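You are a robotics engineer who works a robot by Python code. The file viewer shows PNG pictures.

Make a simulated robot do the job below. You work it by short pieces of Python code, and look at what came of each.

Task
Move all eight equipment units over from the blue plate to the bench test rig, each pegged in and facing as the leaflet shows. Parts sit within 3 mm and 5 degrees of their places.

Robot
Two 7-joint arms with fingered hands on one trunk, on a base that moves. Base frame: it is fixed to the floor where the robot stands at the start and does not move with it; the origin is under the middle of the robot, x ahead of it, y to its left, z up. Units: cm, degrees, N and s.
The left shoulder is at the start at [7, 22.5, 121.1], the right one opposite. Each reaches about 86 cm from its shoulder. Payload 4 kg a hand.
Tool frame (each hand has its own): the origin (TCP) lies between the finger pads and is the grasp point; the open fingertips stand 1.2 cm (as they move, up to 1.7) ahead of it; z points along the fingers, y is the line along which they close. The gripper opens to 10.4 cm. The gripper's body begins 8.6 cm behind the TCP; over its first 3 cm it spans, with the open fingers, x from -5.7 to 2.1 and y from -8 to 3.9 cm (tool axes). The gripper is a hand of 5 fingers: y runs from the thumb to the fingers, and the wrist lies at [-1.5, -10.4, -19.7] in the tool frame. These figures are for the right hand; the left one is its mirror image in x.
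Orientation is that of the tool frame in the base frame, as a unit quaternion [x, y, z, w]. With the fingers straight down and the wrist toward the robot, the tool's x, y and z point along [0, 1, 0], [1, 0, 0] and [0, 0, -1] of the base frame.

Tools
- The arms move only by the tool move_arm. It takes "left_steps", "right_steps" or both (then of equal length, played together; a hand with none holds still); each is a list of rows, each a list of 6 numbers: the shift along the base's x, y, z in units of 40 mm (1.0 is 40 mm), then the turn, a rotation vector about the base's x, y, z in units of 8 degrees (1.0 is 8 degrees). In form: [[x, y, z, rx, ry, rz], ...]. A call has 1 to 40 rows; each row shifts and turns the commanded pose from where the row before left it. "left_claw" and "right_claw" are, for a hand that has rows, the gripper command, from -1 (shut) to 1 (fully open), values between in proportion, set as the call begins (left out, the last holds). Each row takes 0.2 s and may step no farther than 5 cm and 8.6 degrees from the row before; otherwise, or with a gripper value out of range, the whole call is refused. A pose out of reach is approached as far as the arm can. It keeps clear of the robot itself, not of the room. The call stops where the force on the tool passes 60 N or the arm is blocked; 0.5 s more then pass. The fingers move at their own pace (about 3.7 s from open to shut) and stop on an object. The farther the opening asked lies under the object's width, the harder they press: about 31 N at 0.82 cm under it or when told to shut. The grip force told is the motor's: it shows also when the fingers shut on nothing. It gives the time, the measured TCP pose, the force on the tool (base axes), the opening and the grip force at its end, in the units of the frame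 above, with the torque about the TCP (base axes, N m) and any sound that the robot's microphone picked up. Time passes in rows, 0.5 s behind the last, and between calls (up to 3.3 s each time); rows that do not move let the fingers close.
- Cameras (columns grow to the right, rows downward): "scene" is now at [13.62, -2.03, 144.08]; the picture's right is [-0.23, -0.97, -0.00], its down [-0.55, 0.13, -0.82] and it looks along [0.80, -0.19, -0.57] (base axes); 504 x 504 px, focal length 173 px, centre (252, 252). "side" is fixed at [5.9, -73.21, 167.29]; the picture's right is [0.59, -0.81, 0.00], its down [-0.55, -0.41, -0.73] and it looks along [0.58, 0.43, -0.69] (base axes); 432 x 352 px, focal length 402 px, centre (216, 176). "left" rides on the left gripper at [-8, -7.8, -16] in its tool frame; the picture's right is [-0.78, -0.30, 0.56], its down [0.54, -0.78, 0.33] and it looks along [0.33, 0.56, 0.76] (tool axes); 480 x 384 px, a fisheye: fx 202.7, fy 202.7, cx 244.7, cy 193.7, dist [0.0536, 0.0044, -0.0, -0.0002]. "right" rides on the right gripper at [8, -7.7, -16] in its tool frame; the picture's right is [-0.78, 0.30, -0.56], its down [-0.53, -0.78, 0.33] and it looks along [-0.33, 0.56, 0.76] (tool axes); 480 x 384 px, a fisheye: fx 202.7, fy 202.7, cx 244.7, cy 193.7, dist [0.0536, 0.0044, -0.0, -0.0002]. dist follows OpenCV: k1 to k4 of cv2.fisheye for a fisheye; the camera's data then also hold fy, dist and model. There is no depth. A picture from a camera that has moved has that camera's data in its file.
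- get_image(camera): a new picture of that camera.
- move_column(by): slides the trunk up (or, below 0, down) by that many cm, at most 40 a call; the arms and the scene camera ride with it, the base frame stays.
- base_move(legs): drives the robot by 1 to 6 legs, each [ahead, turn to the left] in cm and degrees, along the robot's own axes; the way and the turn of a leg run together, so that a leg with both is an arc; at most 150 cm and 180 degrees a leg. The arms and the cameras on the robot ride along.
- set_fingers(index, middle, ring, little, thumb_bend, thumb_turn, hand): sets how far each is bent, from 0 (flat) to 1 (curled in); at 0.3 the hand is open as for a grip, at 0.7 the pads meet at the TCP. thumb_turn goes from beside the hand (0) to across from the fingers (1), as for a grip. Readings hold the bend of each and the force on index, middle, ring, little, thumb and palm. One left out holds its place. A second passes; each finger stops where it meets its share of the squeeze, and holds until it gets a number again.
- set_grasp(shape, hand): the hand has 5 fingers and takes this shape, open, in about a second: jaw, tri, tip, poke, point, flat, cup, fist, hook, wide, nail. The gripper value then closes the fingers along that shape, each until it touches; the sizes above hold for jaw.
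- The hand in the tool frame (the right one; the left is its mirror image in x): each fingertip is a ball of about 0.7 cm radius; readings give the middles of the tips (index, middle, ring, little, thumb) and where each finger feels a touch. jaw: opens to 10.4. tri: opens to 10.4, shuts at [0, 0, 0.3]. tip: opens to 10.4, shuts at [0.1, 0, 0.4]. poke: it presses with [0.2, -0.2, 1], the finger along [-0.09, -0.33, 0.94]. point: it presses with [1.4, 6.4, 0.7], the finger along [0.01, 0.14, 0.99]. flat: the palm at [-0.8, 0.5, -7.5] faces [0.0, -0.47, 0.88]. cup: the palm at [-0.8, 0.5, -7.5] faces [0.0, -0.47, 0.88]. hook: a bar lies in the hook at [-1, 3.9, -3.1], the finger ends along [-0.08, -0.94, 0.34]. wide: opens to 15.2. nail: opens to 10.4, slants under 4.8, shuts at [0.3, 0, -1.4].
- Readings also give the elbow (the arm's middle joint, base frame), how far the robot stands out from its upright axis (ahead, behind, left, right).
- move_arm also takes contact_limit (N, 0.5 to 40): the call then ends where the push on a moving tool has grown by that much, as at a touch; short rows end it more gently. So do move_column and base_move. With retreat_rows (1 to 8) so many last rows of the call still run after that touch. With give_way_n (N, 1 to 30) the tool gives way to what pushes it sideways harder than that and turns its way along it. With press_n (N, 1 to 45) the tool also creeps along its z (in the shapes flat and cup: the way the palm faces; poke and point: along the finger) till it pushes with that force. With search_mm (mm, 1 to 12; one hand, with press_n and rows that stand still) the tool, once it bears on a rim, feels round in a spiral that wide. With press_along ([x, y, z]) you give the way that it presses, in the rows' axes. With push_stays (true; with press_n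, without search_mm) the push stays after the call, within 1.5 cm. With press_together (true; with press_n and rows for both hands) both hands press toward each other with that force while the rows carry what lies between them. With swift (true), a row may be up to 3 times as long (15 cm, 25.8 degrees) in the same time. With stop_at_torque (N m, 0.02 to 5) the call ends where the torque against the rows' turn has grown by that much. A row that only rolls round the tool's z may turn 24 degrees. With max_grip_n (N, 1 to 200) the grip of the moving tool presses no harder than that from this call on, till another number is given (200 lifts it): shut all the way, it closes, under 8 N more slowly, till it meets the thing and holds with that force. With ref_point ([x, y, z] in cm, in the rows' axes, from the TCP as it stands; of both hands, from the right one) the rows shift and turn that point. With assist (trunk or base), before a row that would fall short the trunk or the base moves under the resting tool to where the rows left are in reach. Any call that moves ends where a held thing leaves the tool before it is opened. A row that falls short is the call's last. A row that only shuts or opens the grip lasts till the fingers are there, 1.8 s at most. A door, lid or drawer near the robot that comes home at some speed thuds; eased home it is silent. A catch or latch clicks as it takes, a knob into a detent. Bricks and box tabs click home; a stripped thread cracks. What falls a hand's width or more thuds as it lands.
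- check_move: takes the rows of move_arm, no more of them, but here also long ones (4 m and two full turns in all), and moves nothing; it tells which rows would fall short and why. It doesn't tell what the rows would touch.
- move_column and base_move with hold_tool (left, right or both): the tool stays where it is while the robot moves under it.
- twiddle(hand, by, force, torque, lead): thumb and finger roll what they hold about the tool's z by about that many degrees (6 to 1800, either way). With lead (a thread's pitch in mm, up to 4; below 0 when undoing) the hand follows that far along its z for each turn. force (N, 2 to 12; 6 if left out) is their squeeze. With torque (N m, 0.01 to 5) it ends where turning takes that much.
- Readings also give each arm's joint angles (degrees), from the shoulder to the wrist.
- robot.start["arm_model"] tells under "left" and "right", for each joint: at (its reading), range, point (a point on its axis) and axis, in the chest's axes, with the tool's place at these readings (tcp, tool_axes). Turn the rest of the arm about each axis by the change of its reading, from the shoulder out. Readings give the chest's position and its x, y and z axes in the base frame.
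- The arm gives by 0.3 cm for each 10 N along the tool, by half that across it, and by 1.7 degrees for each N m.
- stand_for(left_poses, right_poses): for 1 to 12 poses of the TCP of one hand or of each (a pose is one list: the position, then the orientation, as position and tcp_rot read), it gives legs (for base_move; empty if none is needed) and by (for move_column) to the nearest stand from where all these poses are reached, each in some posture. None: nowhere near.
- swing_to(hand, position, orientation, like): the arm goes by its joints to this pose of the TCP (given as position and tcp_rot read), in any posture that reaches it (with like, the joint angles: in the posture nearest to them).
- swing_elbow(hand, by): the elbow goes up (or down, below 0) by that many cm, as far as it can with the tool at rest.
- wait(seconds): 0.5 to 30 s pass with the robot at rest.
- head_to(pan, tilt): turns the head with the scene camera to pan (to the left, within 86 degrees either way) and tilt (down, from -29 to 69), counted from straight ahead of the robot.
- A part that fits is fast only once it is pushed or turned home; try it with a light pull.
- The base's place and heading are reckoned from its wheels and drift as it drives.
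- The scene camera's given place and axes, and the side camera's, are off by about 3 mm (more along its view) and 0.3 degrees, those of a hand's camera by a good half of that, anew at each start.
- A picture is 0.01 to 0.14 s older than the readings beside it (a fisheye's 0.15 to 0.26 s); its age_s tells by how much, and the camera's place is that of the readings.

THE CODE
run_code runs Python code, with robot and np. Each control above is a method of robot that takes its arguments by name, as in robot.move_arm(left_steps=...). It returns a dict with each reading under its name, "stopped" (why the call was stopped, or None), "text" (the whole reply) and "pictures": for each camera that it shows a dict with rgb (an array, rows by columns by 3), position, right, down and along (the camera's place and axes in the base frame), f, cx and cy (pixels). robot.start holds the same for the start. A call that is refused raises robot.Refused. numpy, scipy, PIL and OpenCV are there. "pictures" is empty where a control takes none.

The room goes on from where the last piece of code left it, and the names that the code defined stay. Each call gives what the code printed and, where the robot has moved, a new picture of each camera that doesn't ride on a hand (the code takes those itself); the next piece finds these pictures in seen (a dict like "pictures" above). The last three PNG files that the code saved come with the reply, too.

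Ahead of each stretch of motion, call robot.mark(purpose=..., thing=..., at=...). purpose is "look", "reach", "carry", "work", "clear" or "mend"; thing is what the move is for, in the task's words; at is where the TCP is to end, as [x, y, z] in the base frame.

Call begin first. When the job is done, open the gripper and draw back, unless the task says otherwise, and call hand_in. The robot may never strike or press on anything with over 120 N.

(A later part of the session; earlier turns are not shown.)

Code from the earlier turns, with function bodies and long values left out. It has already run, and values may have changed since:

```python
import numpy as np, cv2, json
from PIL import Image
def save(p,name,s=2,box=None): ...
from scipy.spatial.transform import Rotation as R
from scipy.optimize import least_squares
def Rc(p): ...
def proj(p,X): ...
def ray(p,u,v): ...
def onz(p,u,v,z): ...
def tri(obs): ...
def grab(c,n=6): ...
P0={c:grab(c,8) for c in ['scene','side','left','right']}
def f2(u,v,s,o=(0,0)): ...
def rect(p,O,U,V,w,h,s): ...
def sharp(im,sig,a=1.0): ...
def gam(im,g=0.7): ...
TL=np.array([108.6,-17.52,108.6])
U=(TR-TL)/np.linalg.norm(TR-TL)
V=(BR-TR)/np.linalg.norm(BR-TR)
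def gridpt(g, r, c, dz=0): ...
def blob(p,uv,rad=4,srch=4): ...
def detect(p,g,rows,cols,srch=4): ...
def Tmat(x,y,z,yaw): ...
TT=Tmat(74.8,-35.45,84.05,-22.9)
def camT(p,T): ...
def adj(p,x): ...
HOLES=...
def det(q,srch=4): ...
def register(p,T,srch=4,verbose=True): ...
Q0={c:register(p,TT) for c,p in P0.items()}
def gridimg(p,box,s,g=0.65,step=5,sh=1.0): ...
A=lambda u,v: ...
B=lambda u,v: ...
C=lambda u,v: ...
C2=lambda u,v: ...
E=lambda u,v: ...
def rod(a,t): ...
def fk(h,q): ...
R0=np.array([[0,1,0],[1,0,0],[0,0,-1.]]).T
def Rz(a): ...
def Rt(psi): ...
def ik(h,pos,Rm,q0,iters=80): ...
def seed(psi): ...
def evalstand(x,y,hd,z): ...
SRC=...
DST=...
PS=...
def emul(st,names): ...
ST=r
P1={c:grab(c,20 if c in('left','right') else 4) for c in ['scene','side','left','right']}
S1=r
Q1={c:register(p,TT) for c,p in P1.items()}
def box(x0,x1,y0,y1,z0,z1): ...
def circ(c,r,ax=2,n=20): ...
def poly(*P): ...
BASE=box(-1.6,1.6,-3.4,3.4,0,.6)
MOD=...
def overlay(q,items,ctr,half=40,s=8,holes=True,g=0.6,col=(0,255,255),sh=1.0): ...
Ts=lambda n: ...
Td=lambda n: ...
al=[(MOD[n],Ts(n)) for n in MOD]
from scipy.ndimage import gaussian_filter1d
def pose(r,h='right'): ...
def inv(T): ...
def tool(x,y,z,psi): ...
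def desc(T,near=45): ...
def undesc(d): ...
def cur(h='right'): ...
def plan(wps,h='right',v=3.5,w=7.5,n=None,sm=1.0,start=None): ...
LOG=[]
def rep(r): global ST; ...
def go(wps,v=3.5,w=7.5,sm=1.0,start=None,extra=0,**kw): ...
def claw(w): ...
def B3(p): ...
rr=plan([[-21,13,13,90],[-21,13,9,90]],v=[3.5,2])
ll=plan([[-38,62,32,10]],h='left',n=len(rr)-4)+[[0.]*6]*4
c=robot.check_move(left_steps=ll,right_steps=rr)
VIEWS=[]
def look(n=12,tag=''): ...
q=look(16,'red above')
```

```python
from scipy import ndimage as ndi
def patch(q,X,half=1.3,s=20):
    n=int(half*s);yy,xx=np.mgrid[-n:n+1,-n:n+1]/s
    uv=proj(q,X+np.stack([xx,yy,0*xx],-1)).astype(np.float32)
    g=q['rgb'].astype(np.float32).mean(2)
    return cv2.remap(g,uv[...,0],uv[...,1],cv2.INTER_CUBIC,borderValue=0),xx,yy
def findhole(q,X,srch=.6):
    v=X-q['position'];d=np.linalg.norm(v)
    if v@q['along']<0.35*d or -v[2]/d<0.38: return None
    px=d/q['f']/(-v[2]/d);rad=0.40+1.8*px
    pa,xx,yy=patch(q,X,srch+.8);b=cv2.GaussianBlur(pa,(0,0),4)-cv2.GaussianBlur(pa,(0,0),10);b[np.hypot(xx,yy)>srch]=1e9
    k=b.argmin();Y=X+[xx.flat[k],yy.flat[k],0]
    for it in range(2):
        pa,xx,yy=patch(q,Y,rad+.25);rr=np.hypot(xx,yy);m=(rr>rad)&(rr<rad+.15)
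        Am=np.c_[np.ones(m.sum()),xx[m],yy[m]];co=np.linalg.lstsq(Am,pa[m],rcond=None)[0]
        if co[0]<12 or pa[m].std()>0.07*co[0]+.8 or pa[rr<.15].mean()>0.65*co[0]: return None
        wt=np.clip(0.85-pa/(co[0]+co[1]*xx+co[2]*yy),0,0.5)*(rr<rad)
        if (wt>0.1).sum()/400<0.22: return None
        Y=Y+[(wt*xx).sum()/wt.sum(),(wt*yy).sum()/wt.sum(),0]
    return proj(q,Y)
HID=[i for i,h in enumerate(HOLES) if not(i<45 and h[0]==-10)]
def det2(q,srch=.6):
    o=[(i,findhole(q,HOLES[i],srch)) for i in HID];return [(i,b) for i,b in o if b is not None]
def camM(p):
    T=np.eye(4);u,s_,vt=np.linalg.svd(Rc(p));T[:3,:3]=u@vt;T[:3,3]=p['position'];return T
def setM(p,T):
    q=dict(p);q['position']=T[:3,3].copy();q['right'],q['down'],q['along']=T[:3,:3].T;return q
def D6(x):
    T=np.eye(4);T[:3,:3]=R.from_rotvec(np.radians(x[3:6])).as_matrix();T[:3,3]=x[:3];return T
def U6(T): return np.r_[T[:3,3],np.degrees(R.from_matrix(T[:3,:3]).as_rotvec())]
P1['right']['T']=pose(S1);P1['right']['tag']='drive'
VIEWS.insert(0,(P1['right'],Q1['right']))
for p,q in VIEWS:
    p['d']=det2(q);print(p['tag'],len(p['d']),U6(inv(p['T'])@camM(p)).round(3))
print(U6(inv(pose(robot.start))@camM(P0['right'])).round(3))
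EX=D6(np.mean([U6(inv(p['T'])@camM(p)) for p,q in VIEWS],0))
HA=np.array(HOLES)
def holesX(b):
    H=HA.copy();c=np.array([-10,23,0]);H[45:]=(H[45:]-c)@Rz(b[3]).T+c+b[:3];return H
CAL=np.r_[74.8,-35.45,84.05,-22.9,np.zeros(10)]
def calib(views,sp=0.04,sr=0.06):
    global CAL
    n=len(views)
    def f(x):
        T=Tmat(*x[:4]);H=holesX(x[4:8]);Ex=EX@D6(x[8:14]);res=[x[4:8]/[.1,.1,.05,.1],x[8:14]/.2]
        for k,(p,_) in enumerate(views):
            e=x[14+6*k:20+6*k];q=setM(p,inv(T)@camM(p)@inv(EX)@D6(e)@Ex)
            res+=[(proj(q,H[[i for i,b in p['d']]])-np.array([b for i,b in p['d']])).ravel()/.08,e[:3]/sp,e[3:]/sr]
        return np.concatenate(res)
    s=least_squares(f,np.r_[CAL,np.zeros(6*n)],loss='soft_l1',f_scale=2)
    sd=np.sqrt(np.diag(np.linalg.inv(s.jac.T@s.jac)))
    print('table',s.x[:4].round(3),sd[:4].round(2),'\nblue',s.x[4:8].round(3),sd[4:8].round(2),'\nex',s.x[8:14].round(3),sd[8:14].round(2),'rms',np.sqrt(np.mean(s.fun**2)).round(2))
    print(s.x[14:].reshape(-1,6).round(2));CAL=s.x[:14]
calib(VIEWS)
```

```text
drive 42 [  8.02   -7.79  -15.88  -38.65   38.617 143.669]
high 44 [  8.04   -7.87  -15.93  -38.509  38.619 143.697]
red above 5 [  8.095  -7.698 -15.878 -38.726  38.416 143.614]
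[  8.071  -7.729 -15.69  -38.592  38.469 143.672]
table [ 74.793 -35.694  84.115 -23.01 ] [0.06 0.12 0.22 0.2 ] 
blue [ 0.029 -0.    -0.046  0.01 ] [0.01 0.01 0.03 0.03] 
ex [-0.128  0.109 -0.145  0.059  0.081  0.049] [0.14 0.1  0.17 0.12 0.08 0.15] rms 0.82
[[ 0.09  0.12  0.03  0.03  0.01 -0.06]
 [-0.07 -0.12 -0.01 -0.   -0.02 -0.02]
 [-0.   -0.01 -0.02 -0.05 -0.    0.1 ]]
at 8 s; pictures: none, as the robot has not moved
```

```python
def setcal():
    global TT,EXc,HOLES
    TT=Tmat(*CAL[:4]);EXc=EX@D6(CAL[8:14]);HOLES=list(holesX(CAL[4:8]))
setcal()
def locate(p):
    T0=inv(TT)@camM(p)@inv(EX);T=T0
    for it in range(2):
        d=det2(setM(p,T@EXc),.6 if it==0 else .3)
        if not d: break
        X=np.array([HOLES[i] for i,b in d]);B_=np.array([b for i,b in d])
        f=lambda e:np.r_[(proj(setM(p,T0@D6(e)@EXc),X)-B_).ravel()/.08,e[:3]/.12,e[3:]/.1]
        s=least_squares(f,np.zeros(6),loss='soft_l1',f_scale=2);T=T0@D6(s.x)
    p['d']=d;q=setM(p,T@EXc);q['tool']=T
    print('look',p.get('tag'),len(d),'holes; seen',desc(T).round(2).tolist(),'read',desc(T0).round(2).tolist(),'rms',(np.sqrt(np.mean(s.fun[:-6]**2))*.08).round(2) if d else None)
    return q
def look(n=14,tag=''):
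    p=grab('right',n);p['T']=pose(ST);p['tag']=tag;p['st']=ST
    q=locate(p);VIEWS.append((p,q));return q
q=locate(VIEWS[-1][0]);VIEWS[-1]=(VIEWS[-1][0],q)
go([[-20.7,13,3.25,90]],v=1.6,sm=.6,start=desc(q['tool']))
rep(robot.move_arm(right_steps=[[0.]*6],right_claw=claw(3.8),max_grip_n=20))
qg=look(16,'red grip')
Image.fromarray(overlay(qg,al,[-20,13,3],70,8)).save('b.png')
print(ST['text'])
```

```text
look red above 5 holes; seen [-21.15, 13.19, 8.94, 89.95, -0.12, -0.12] read [-21.15, 13.2, 8.91, 90.06, -0.19, -0.13] rms 0.04
t 9.9 stop: None | pose [-20.64, 13.03, 3.27, 90.05, -0.11, -0.02] F [-0.  -0.2 -0.1] M [ 0.02 -0.01  0.  ] w 6.95 g 0.0 [0.0, 0.0, 0.0, 0.0, 0.0, 0.0]
   tips [[0.92, 4.28, 0.41], [-0.82, 4.24, 0.41], [-2.48, -0.61, -5.55], [-3.63, -0.78, -6.19], [-0.01, -4.3, 0.29]] q [8.0, 47.5, -38.0, 115.0, 58.3, -55.1, -29.1]
   {"right joints allow a turn about the tool's z of": [120.0, -210.0]}
t 11.2 stop: None | pose [-20.63, 13.01, 3.29, 90.05, -0.11, -0.02] F [ 0.4 -0.5  0.5] M [ 0.01  0.   -0.05] w 4.25 g 19.7 [8.8, 9.2, 0.1, 0.0, 18.7, 0.1]
   tips [[0.9, 2.88, 0.3], [-0.96, 2.88, 0.35], [-2.51, -0.7, -6.13], [-3.58, -0.8, -6.61], [0.09, -3.01, 0.28]] q [7.9, 47.5, -38.0, 115.0, 58.2, -55.1, -29.0]
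   {'left_mean force': [-0.11, 0.23, -0.06], 'right_mean force': [-0.08, -0.56, 0.08], 'right_touch': [[0.89, 2.59, 0.4], [-0.88, 2.47, 0.39], None, None, [-0.02, -2.6, 0.38]], "right joints allow a turn about the tool's z of": [120.0, -210.0]}
look red grip 3 holes; seen [-20.76, 12.95, 3.18, 89.92, -0.11, -0.04] read [-20.7, 12.86, 3.12, 89.99, -0.21, -0.04] rms 0.06
clock: 11.2
left_position: [63.73, 36.48, 116.02]
left_tcp_rot: [0.781, 0.624, 0.0, -0.002]
left_wrist_force: [0.3, 0.1, -0.8]
left_mean force: [-0.11, 0.23, -0.06]
left_moment: [0.01, 0.01, 0.0]
left_gripper_width: 10.4
left_grip_force: 0.1
left_shape: jaw
left_bend: [0.3, 0.3, 0.3, 0.3, 0.3, 0.97]
left_finger forces: [0.0, 0.1, 0.0, 0.1, 0.0, 0.0]
left_fingertips: [[-0.63, 5.84, 0.34], [1.13, 5.91, 0.43], [2.72, 5.98, 0.07], [4.3, 5.75, -1.89], [0.0, -5.88, 0.23]]
left_joint angles: [42.9, 104.1, -41.2, 131.1, 85.0, -50.6, 24.2]
left_elbow: [26.5, 54.52, 138.29]
right_position: [60.89, -15.66, 87.41]
right_tcp_rot: [0.199, 0.98, -0.001, 0.0]
right_wrist_force: [0.2, -0.6, 0.5]
right_mean force: [-0.08, -0.56, 0.08]
right_moment: [0.01, 0.0, -0.05]
right_gripper_width: 4.25
right_grip_force: 19.7
right_shape: tri
right_bend: [0.53, 0.53, 0.99, 1.0, 0.55, 1.0]
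right_finger forces: [8.8, 9.2, 0.1, 0.0, 18.7, 0.1]
right_fingertips: [[0.9, 2.88, 0.3], [-0.96, 2.88, 0.35], [-2.51, -0.7, -6.13], [-3.58, -0.8, -6.61], [0.09, -3.01, 0.28]]
right_touch: [[0.89, 2.59, 0.4], [-0.88, 2.47, 0.39], -, -, [-0.02, -2.6, 0.38]]
right_joint angles: [7.9, 47.5, -38.0, 115.0, 58.2, -55.1, -29.0]
right_elbow: [34.84, -46.27, 109.37]
right joints allow a turn about the tool's z of: [120.0, -210.0]
trunk travel left (down, up): [-81.6, 12.4]
robot x, y, heading: [23.05, 0.15, -0.2]
stands out: [48.7, 27.0, 62.2, 54.1]
chest position: [23.02, -0.06, 132.09]
chest axes: [[1.0, -0.001, -0.0001], [0.001, 1.0, -0.0001], [0.0001, 0.0001, 1.0]]
head pan, tilt: [-13.1, 34.6]
at 11 s; pictures: scene, side, b.png
```

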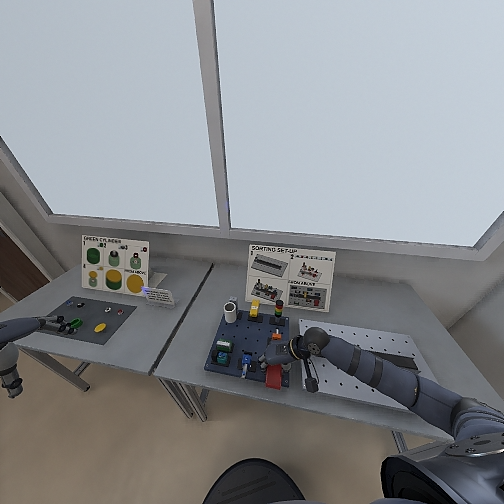

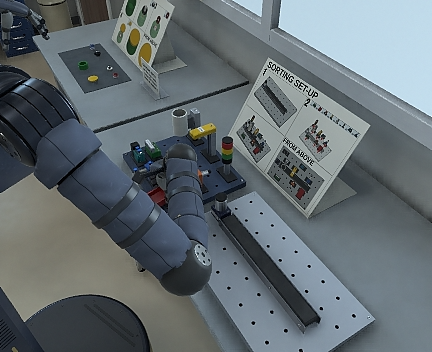

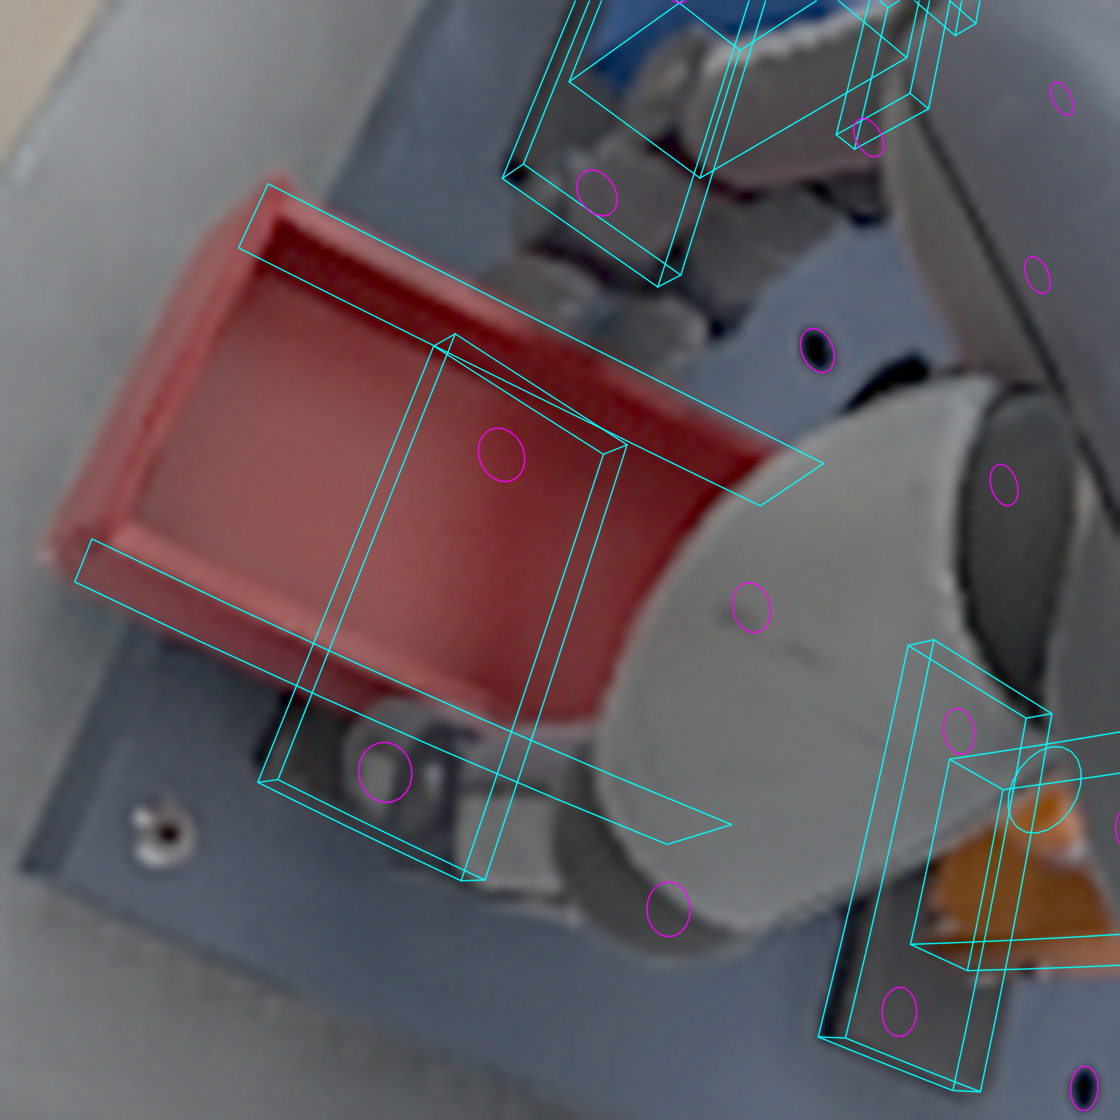

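```python
G=desc(qg['tool']);GR=cur()
robot.mark(purpose='carry',thing='red chute unit',at=B3(G[:3]+[5,-45.5,0]))
go([G+[0,0,1.5,0,0,0],G+[0,0,4.5,0,0,0]],v=[.5,1.2],sm=.6,start=G)
ql=look(16,'red lifted')
Og=inv(qg['tool'])@Ts('red')
Image.fromarray(overlay(ql,[(MOD['red'],ql['tool']@Og)],(ql['tool']@Og@[0,0,3,1])[:3],70,8)).save('b.png')
ps=grab('scene',3);save(gam(ps['rgb']),'a.png',10,(230,320,330,410))
print(ST['text'][-600:])
```

```text
t 13.1 stop: None | pose [-20.82, 13.09, 7.71, 90.05, -0.11, -0.02] F [-0.4  0.1 -0.6] M [-0.02  0.02  0.01] w 4.25 g 16.8 [7.4, 7.8, 0.0, 0.0, 15.1, 0.1]
   tips [[0.9, 2.88, 0.3], [-0.96, 2.88, 0.35], [-2.55, -0.49, -6.48], [-3.76, -0.63, -7.07], [0.09, -3.01, 0.28]] q [10.3, 50.0, -36.0, 121.2, 60.0, -59.9, -24.2]
   {'right_touch': [[0.91, 2.43, 0.41], [-0.95, 2.56, 0.36], None, None, [-0.01, -2.5, 0.23]], "right joints allow a turn about the tool's z of": [140.0, -210.0]}
look red lifted 3 holes; seen [-20.86, 12.94, 7.46, 89.97, -0.07, -0.1] read [-20.76, 12.94, 7.79, 90.05, -0.08, -0.13] rms 0.05
 2.88, 0.35], [-2.55, -0.49, -6.48], [-3.76, -0.63, -7.07], [0.09, -3.01, 0.28]]
right_touch: [[0.91, 2.43, 0.41], [-0.95, 2.56, 0.36], -, -, [-0.01, -2.5, 0.23]]
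right_joint angles: [10.3, 50.0, -36.0, 121.2, 60.0, -59.9, -24.2]
right_elbow: [35.58, -47.32, 110.72]
right joints allow a turn about the tool's z of: [140.0, -210.0]
trunk travel left (down, up): [-81.6, 12.4]
robot x, y, heading: [23.05, 0.15, -0.2]
stands out: [48.6, 27.0, 62.1, 55.0]
chest position: [23.01, -0.07, 132.09]
chest axes: [[1.0, -0.0009, -0.0001], [0.0009, 1.0, 0.0], [0.0001, 0.0, 1.0]]
head pan, tilt: [-13.1, 34.6]
at 13 s; pictures: scene, side, b.png, a.png
```

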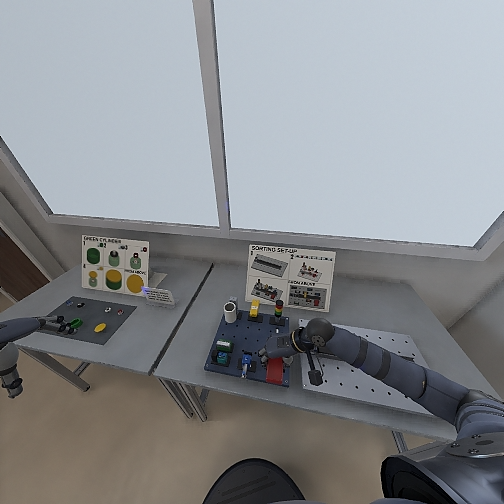

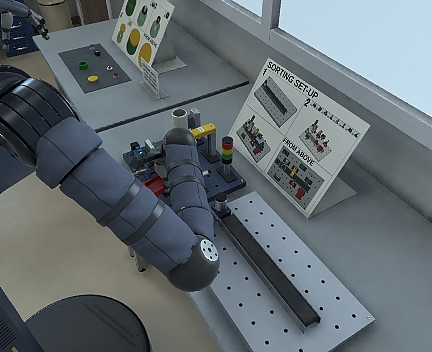

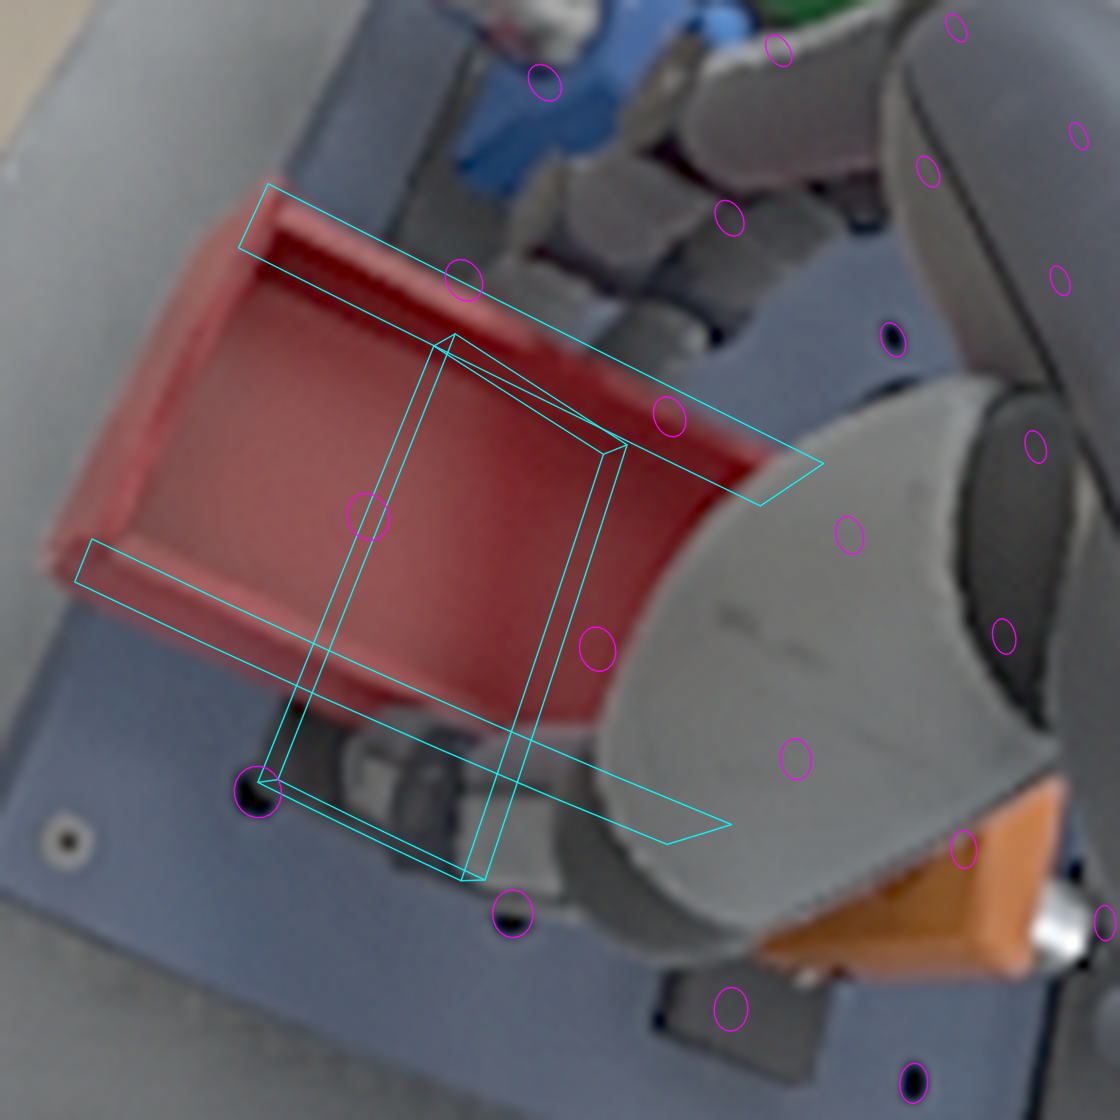

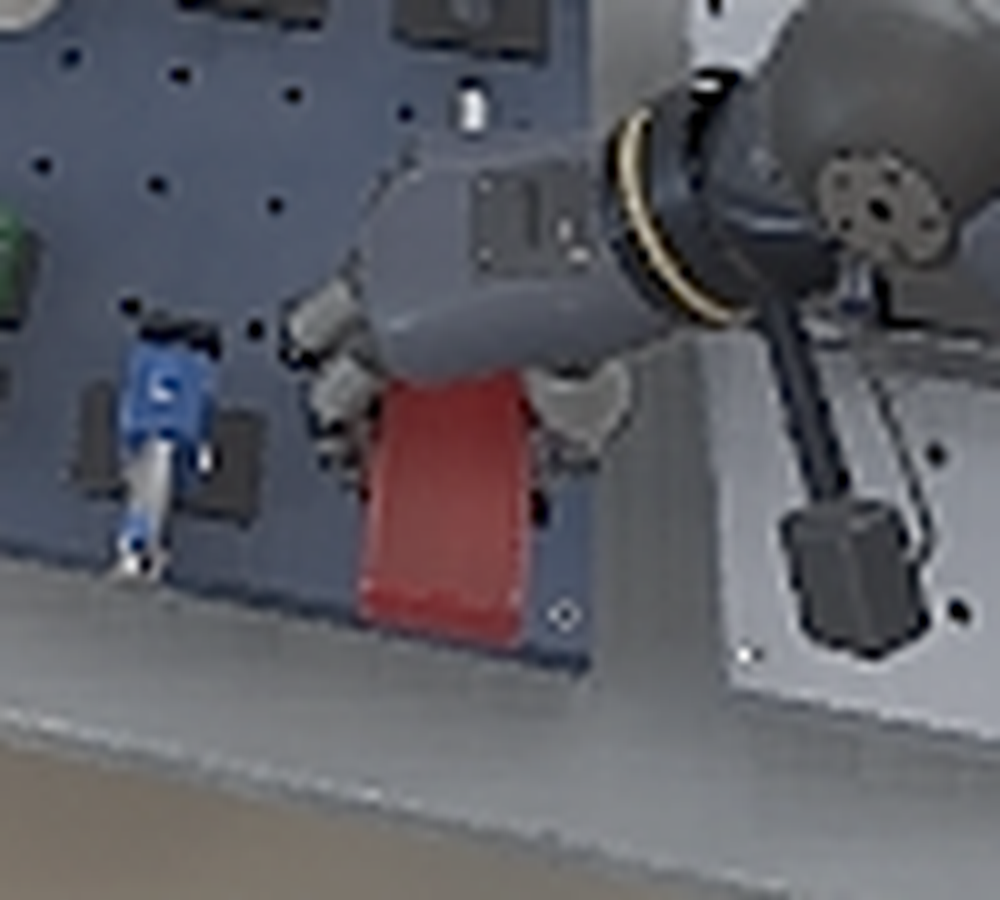

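```python
def findhole(q,X,srch=.6):
    v=X-q['position'];d=np.linalg.norm(v)
    if v@q['along']<0.35*d or -v[2]/d<0.38: return None
    px=d/q['f']/(-v[2]/d);rad=0.38+1.5*px
    pa,xx,yy=patch(q,X,srch+.8);pa=np.log(pa.clip(0)+8);b=cv2.GaussianBlur(pa,(0,0),4)-cv2.GaussianBlur(pa,(0,0),10);b[np.hypot(xx,yy)>srch]=1e9
    k=b.argmin();Y=X+[xx.flat[k],yy.flat[k],0]
    for it in range(2):
        pa,xx,yy=patch(q,Y,rad+.25);rr=np.hypot(xx,yy);m=(rr>rad)&(rr<rad+.12)
        Am=np.c_[np.ones(m.sum()),xx[m],yy[m]];co=np.linalg.lstsq(Am,pa[m],rcond=None)[0]
        if co[0]<12 or pa[m].std()>0.09*co[0]+1.2 or pa[rr<.15].mean()>0.6*co[0]: return None
        wt=np.clip(0.78-pa/(co[0]+co[1]*xx+co[2]*yy),0,0.45)*(rr<rad)
        if (wt>0.05).sum()/400<0.22: return None
        Y=Y+[(wt*xx).sum()/wt.sum(),(wt*yy).sum()/wt.sum(),0]
    return proj(q,Y)
qg=locate(VIEWS[-2][0]);ql=locate(VIEWS[-1][0]);ql2=look(16,'red lifted again')
def edgemag(rgb):
    f=cv2.GaussianBlur(np.sqrt(rgb.astype(np.float32)+6),(0,0),.8)
    gx=cv2.Sobel(f,cv2.CV_32F,1,0)/8;gy=cv2.Sobel(f,cv2.CV_32F,0,1)/8;return gx,gy
def peak(g,uv,n,rng):
    t=np.arange(-rng,rng+.01,.125);P=(uv[:,None]+t[None,:,None]*n[:,None]).astype(np.float32)
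    a=cv2.remap(g[0],P[...,0],P[...,1],cv2.INTER_LANCZOS4)*n[:,None,0:1]+cv2.remap(g[1],P[...,0],P[...,1],cv2.INTER_LANCZOS4)*n[:,None,1:2]
    m=np.linalg.norm(a,axis=2);k=m.argmax(1);return t[k],m.max(1),(k>0)&(k<len(t)-1)
def anag(a,b,c,half=70,s=8):
    x0,y0=int(c[0]-half),int(c[1]-half);o=[]
    for p in(a,b):
        gx,gy=edgemag(p['rgb']);m=np.sqrt((gx**2+gy**2).sum(2))[y0:y0+2*half,x0:x0+2*half]
        o.append(np.clip(cv2.resize(m,None,fx=s,fy=s,interpolation=cv2.INTER_CUBIC),0,1.5)**.8*180)
    return np.dstack([o[0],o[1],o[1]]).clip(0,255).astype(np.uint8)
Image.fromarray(anag(qg,ql2,proj(qg,[-20,13,3]))).save('a.png')
def holesimg(q,s=2.5):
    im=cv2.resize(gam(q['rgb']),None,fx=s,fy=s,interpolation=cv2.INTER_CUBIC)
    for i,b in q['d']: cv2.circle(im,tuple(((b+.5)*s).astype(int)),14,(0,255,0),1)
    return im
Image.fromarray(holesimg(qg)).save('b.png')
```

```text
look red grip 5 holes; seen [-20.76, 12.96, 3.18, 89.92, -0.12, -0.04] read [-20.7, 12.86, 3.12, 89.99, -0.21, -0.04] rms 0.06
look red lifted 5 holes; seen [-20.85, 12.99, 7.51, 89.83, -0.25, 0.05] read [-20.76, 12.94, 7.79, 90.05, -0.08, -0.13] rms 0.35
look red lifted again 5 holes; seen [-20.85, 12.99, 7.51, 89.83, -0.24, 0.05] read [-20.76, 12.94, 7.79, 90.05, -0.08, -0.13] rms 0.35
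at 13 s; pictures: a.png, b.png
```

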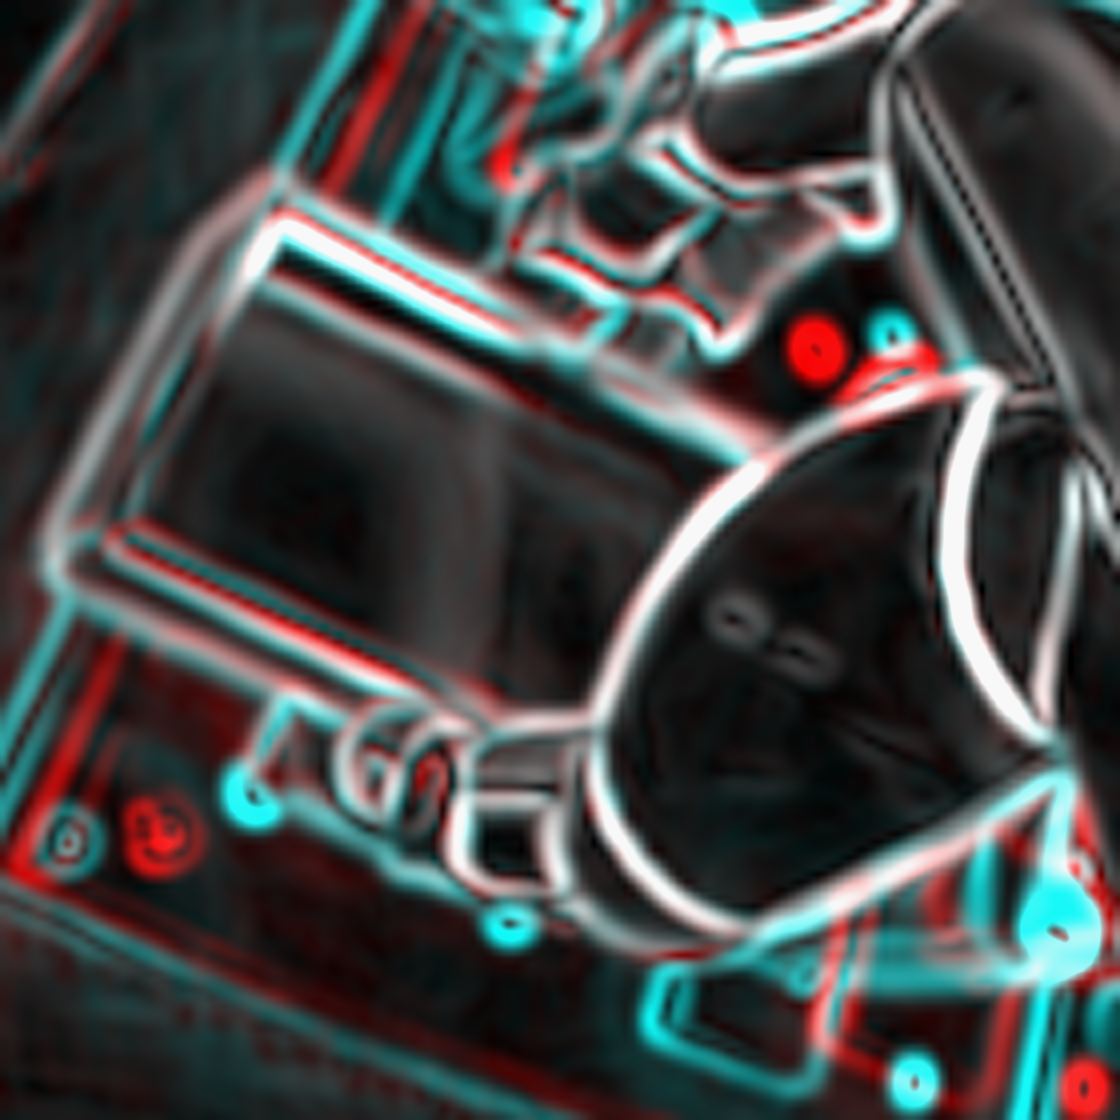

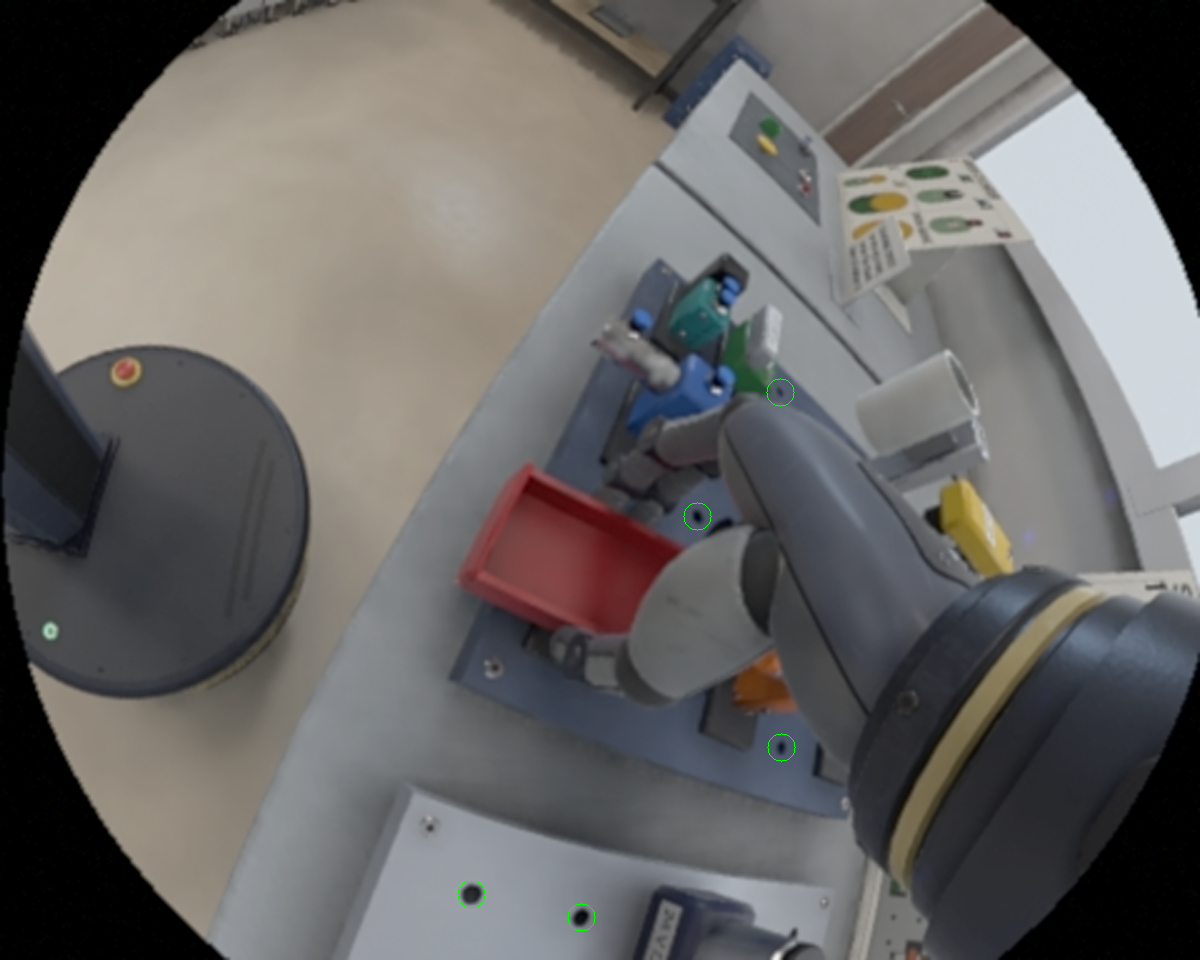

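```python
Gd=G+[5,-45.5,0,0,0,0]
go([Gd+[-1,6,4.5,0,0,0],Gd+[0,0,3.5,0,0,0],Gd+[0,0,2.0,0,0,0]],v=[4,2.5,1],sm=1,start=G+[0,0,4.5,0,0,0],extra=2)
qh=look(16,'red hover')
Image.fromarray(anag(qg,qh,proj(qg,[-20,13,3]))).save('a.png')
Image.fromarray(holesimg(qh)).save('b.png')
ps=grab('side',3);qs=register(ps,TT);Image.fromarray(overlay(qs,[],[-15,-32.5,3],40,12)).save('c.png')
print(Gd)
```

```text
t 17.3 stop: stopped in row 19 (right hand): the held thing left the tool; the commanded pose is now the measured one | pose [-15.8, -32.44, 5.27, 90.16, 0.07, 0.25] F [ 0.8 -0.1  0.4] M [-0.   -0.02 -0.04] w 3.77 g 0.0 [0.1, 0.5, 0.1, 0.0, 0.0, 0.1]
   tips [[0.8, 2.53, 0.42], [-0.92, 2.57, 0.38], [-2.47, -0.74, -5.59], [-3.53, -0.79, -6.18], [0.0, -2.68, 0.3]] q [22.6, 93.8, -80.6, 70.7, 165.0, -58.8, -134.9]
   {'right_touch': [None, [-1.34, 2.43, 1.26], None, None, None], "right joints allow a turn about the tool's z of": [0.0, -90.0], 'stopped in row 19 (right hand)': 'the held thing left the tool; the commanded pose is now the measured one'}
look red hover 18 holes; seen [-15.76, -32.44, 5.26, 90.17, 0.03, 0.18] read [-15.89, -32.43, 5.17, 90.3, -0.06, 0.16] rms 0.07
6 [ 0.3  -0.09  0.12  0.02 -0.13 -0.3 ] 0.05
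[-1.57638249e+01 -3.25475253e+01  3.18110881e+00  8.99211822e+01
 -1.13112009e-01 -4.47238020e-02]
at 17 s; pictures: scene, side, a.png, b.png, c.png
```

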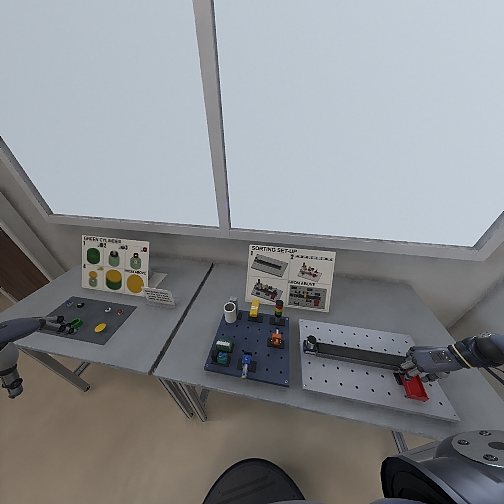

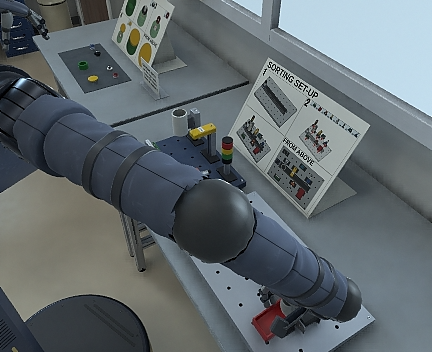

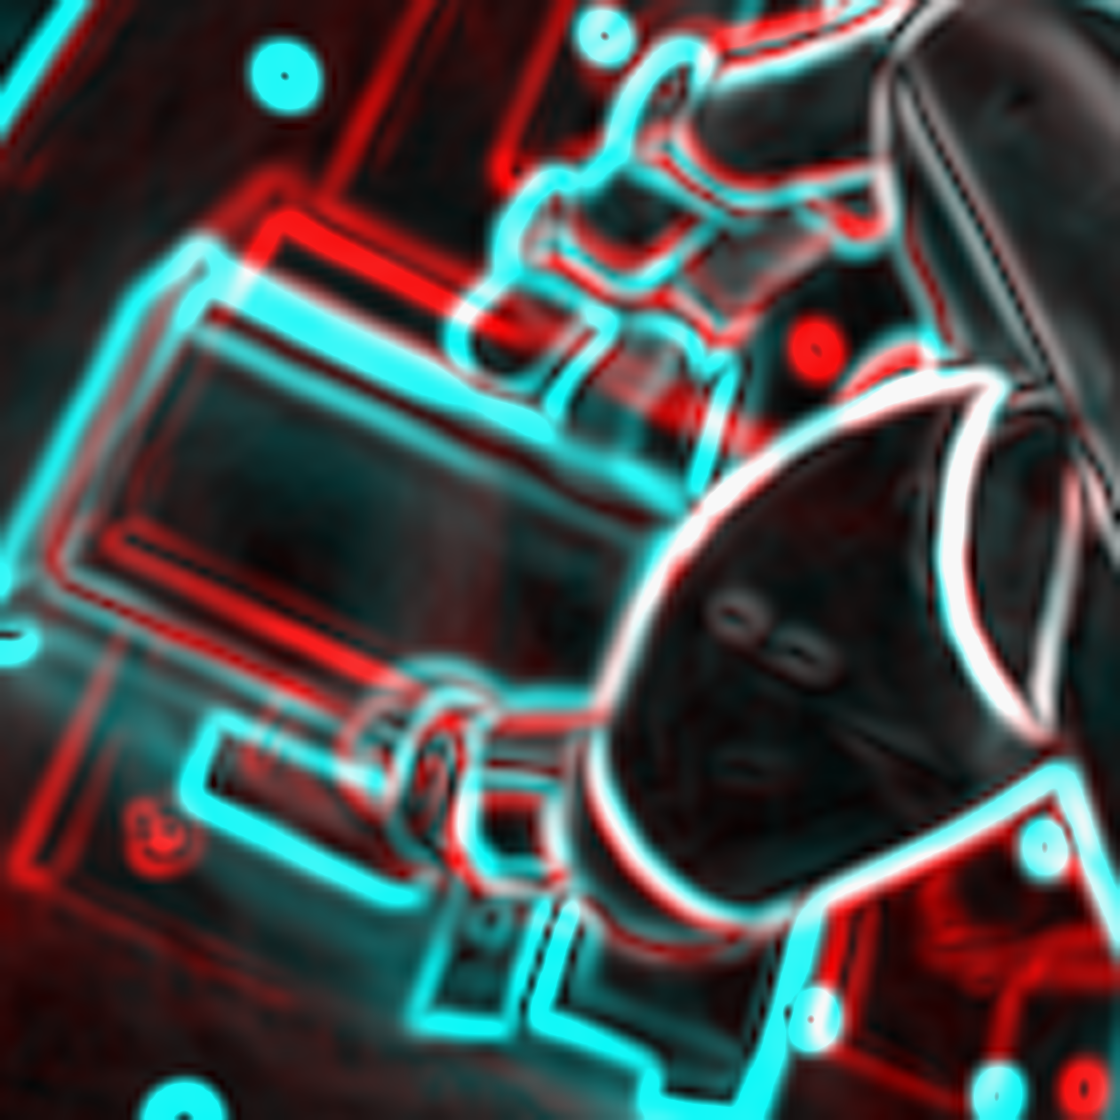

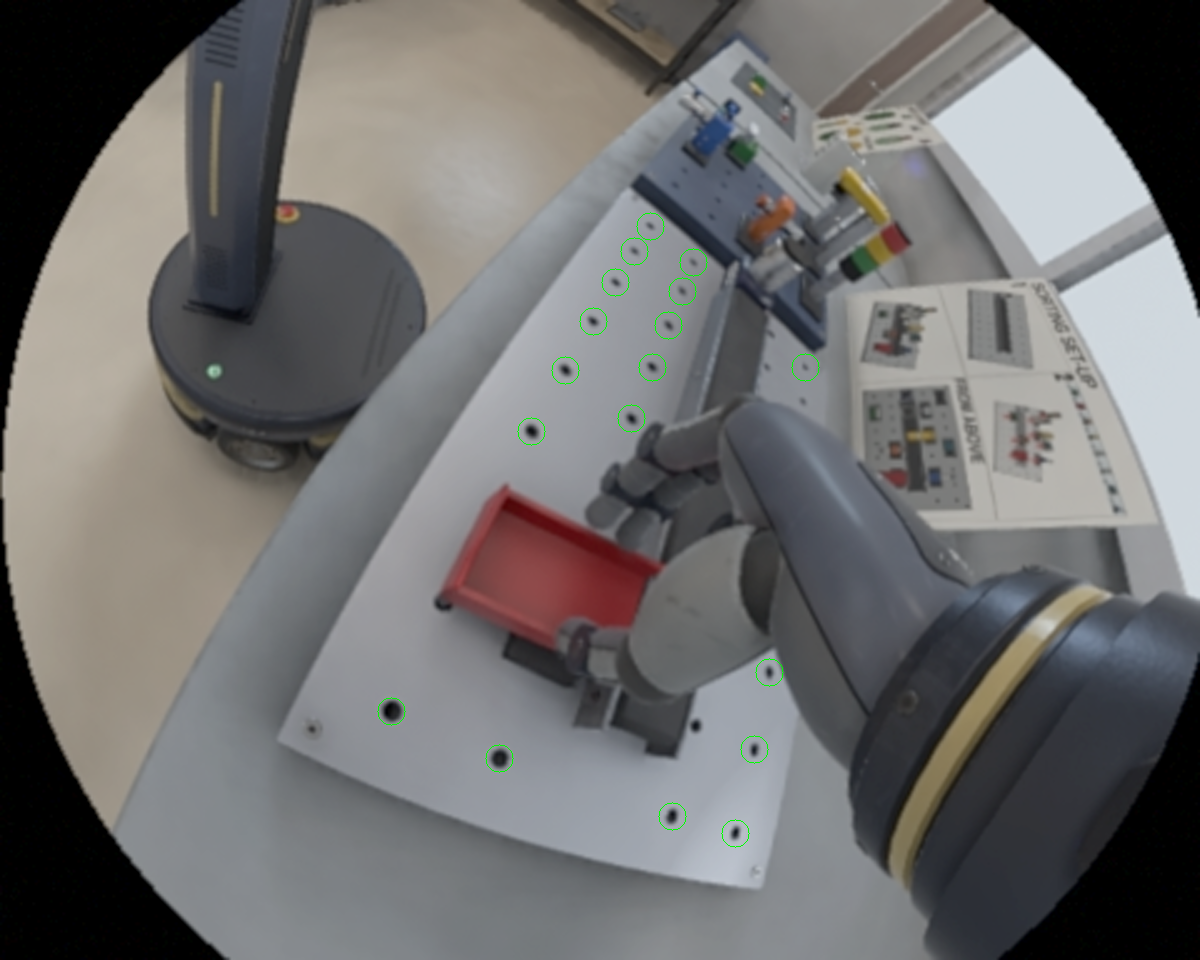

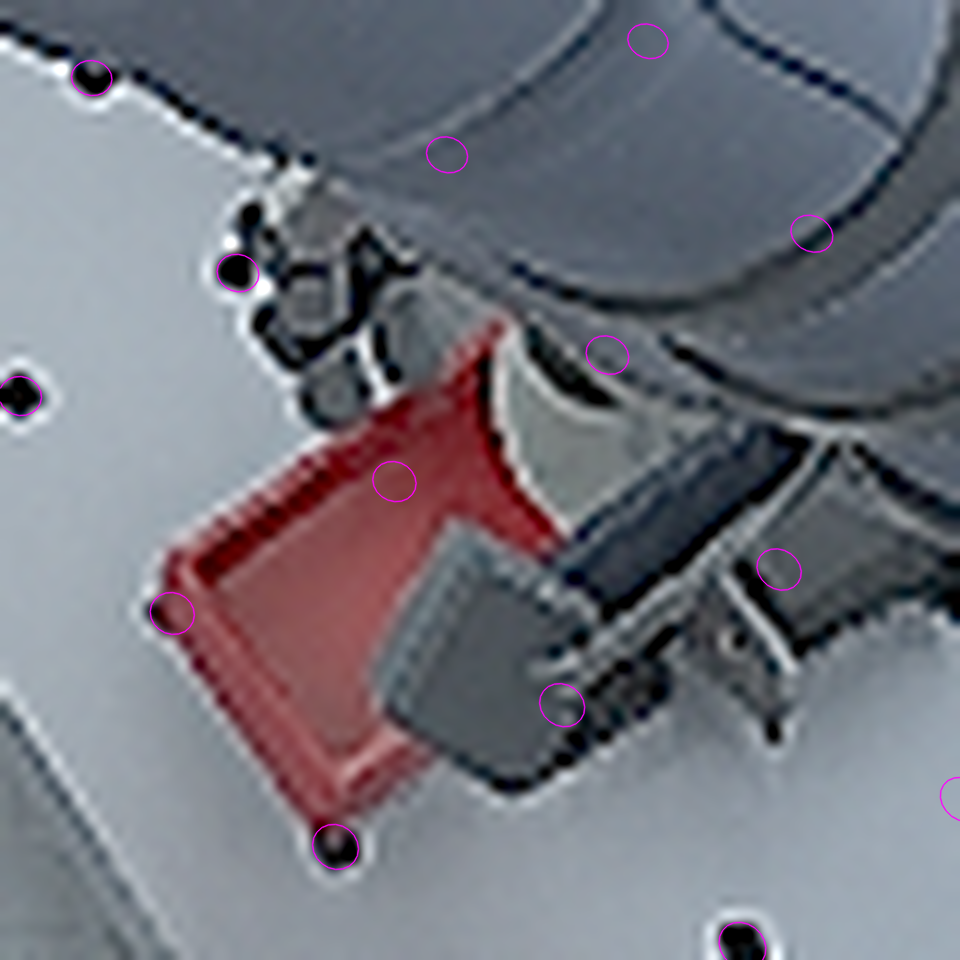

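```python
print(ST['text'])
qh2=look(24,'red slipped')
calib(VIEWS[:4]+VIEWS[-1:],.09,.08)
qs=register(grab('side',4),TT);qc=register(grab('scene',4),TT)
it=[(MOD['red'],Td('red'))]
Image.fromarray(overlay(qh2,it,[-15,-32.5,3],70,8)).save('a.png')
Image.fromarray(np.hstack([overlay(qs,it,[-15,-32.5,3],30,12),overlay(qc,it,[-15,-32.5,3],30,12)])).save('b.png')
Image.fromarray(np.hstack([overlay(qg,[],[-21,13,3],55,7,0),overlay(qh2,[],[-16,-32.5,3],55,7,0)])).save('c.png')
```

```text
clock: 17.3
left_position: [63.72, 36.48, 116.02]
left_tcp_rot: [0.781, 0.624, 0.0, -0.002]
left_wrist_force: [-0.2, 0.2, 0.0]
left_moment: [0.01, 0.03, -0.03]
left_gripper_width: 10.4
left_grip_force: 0.0
left_shape: jaw
left_bend: [0.3, 0.3, 0.3, 0.3, 0.3, 0.97]
left_finger forces: [0.0, 0.0, 0.0, 0.0, 0.1, 0.0]
left_fingertips: [[-0.63, 5.84, 0.34], [1.13, 5.91, 0.43], [2.72, 5.98, 0.07], [4.3, 5.75, -1.89], [0.0, -5.88, 0.23]]
left_joint angles: [42.8, 104.0, -41.3, 131.2, 84.9, -50.5, 24.2]
left_elbow: [26.55, 54.76, 138.29]
right_position: [47.57, -59.38, 89.39]
right_tcp_rot: [0.198, 0.98, 0.001, -0.002]
right_wrist_force: [0.7, -0.4, 0.4]
right_moment: [-0.01, -0.02, -0.04]
right_gripper_width: 3.77
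right_grip_force: 0.0
right_shape: tri
right_bend: [0.55, 0.56, 0.95, 0.96, 0.55, 1.0]
right_finger forces: [0.1, 0.5, 0.1, 0.0, 0.0, 0.1]
right_fingertips: [[0.8, 2.53, 0.42], [-0.92, 2.57, 0.38], [-2.47, -0.74, -5.59], [-3.53, -0.79, -6.18], [0.0, -2.68, 0.3]]
right_touch: [-, [-1.34, 2.43, 1.26], -, -, -]
right_joint angles: [22.6, 93.8, -80.6, 70.7, 165.0, -58.8, -134.9]
right_elbow: [30.28, -55.75, 132.71]
right joints allow a turn about the tool's z of: [0.0, -90.0]
trunk travel left (down, up): [-81.7, 12.3]
robot x, y, heading: [23.05, 0.15, -0.2]
stands out: [48.6, 27.0, 62.2, 75.4]
chest position: [23.0, -0.06, 132.13]
chest axes: [[1.0, -0.0009, 0.0], [0.0009, 1.0, -0.0001], [0.0, 0.0001, 1.0]]
head pan, tilt: [-13.1, 34.6]
stopped in row 19 (right hand): the held thing left the tool; the commanded pose is now the measured one
look red slipped 18 holes; seen [-15.76, -32.44, 5.26, 90.17, 0.03, 0.19] read [-15.89, -32.43, 5.17, 90.3, -0.06, 0.16] rms 0.08
table [ 74.826 -35.779  84.086 -23.136] [0.09 0.1  0.22 0.12] 
blue [ 0.026 -0.003 -0.037  0.008] [0.01 0.01 0.02 0.03] 
ex [-0.078  0.127 -0.116  0.011  0.162  0.199] [0.14 0.11 0.17 0.08 0.06 0.1 ] rms 0.77
[[ 0.1   0.13  0.07  0.1   0.01 -0.1 ]
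 [-0.06 -0.16  0.02 -0.01 -0.03 -0.07]
 [-0.02 -0.04  0.   -0.03  0.    0.07]
 [ 0.04  0.07 -0.03 -0.04 -0.    0.03]
 [-0.05 -0.05 -0.05 -0.03  0.01  0.09]]
6 [ 0.29 -0.09  0.12  0.02 -0.14 -0.31] 0.048
26 [ 0.26  0.02 -0.19  0.03 -0.07  0.09] 0.092
at 17 s; pictures: a.png, b.png, c.png
```

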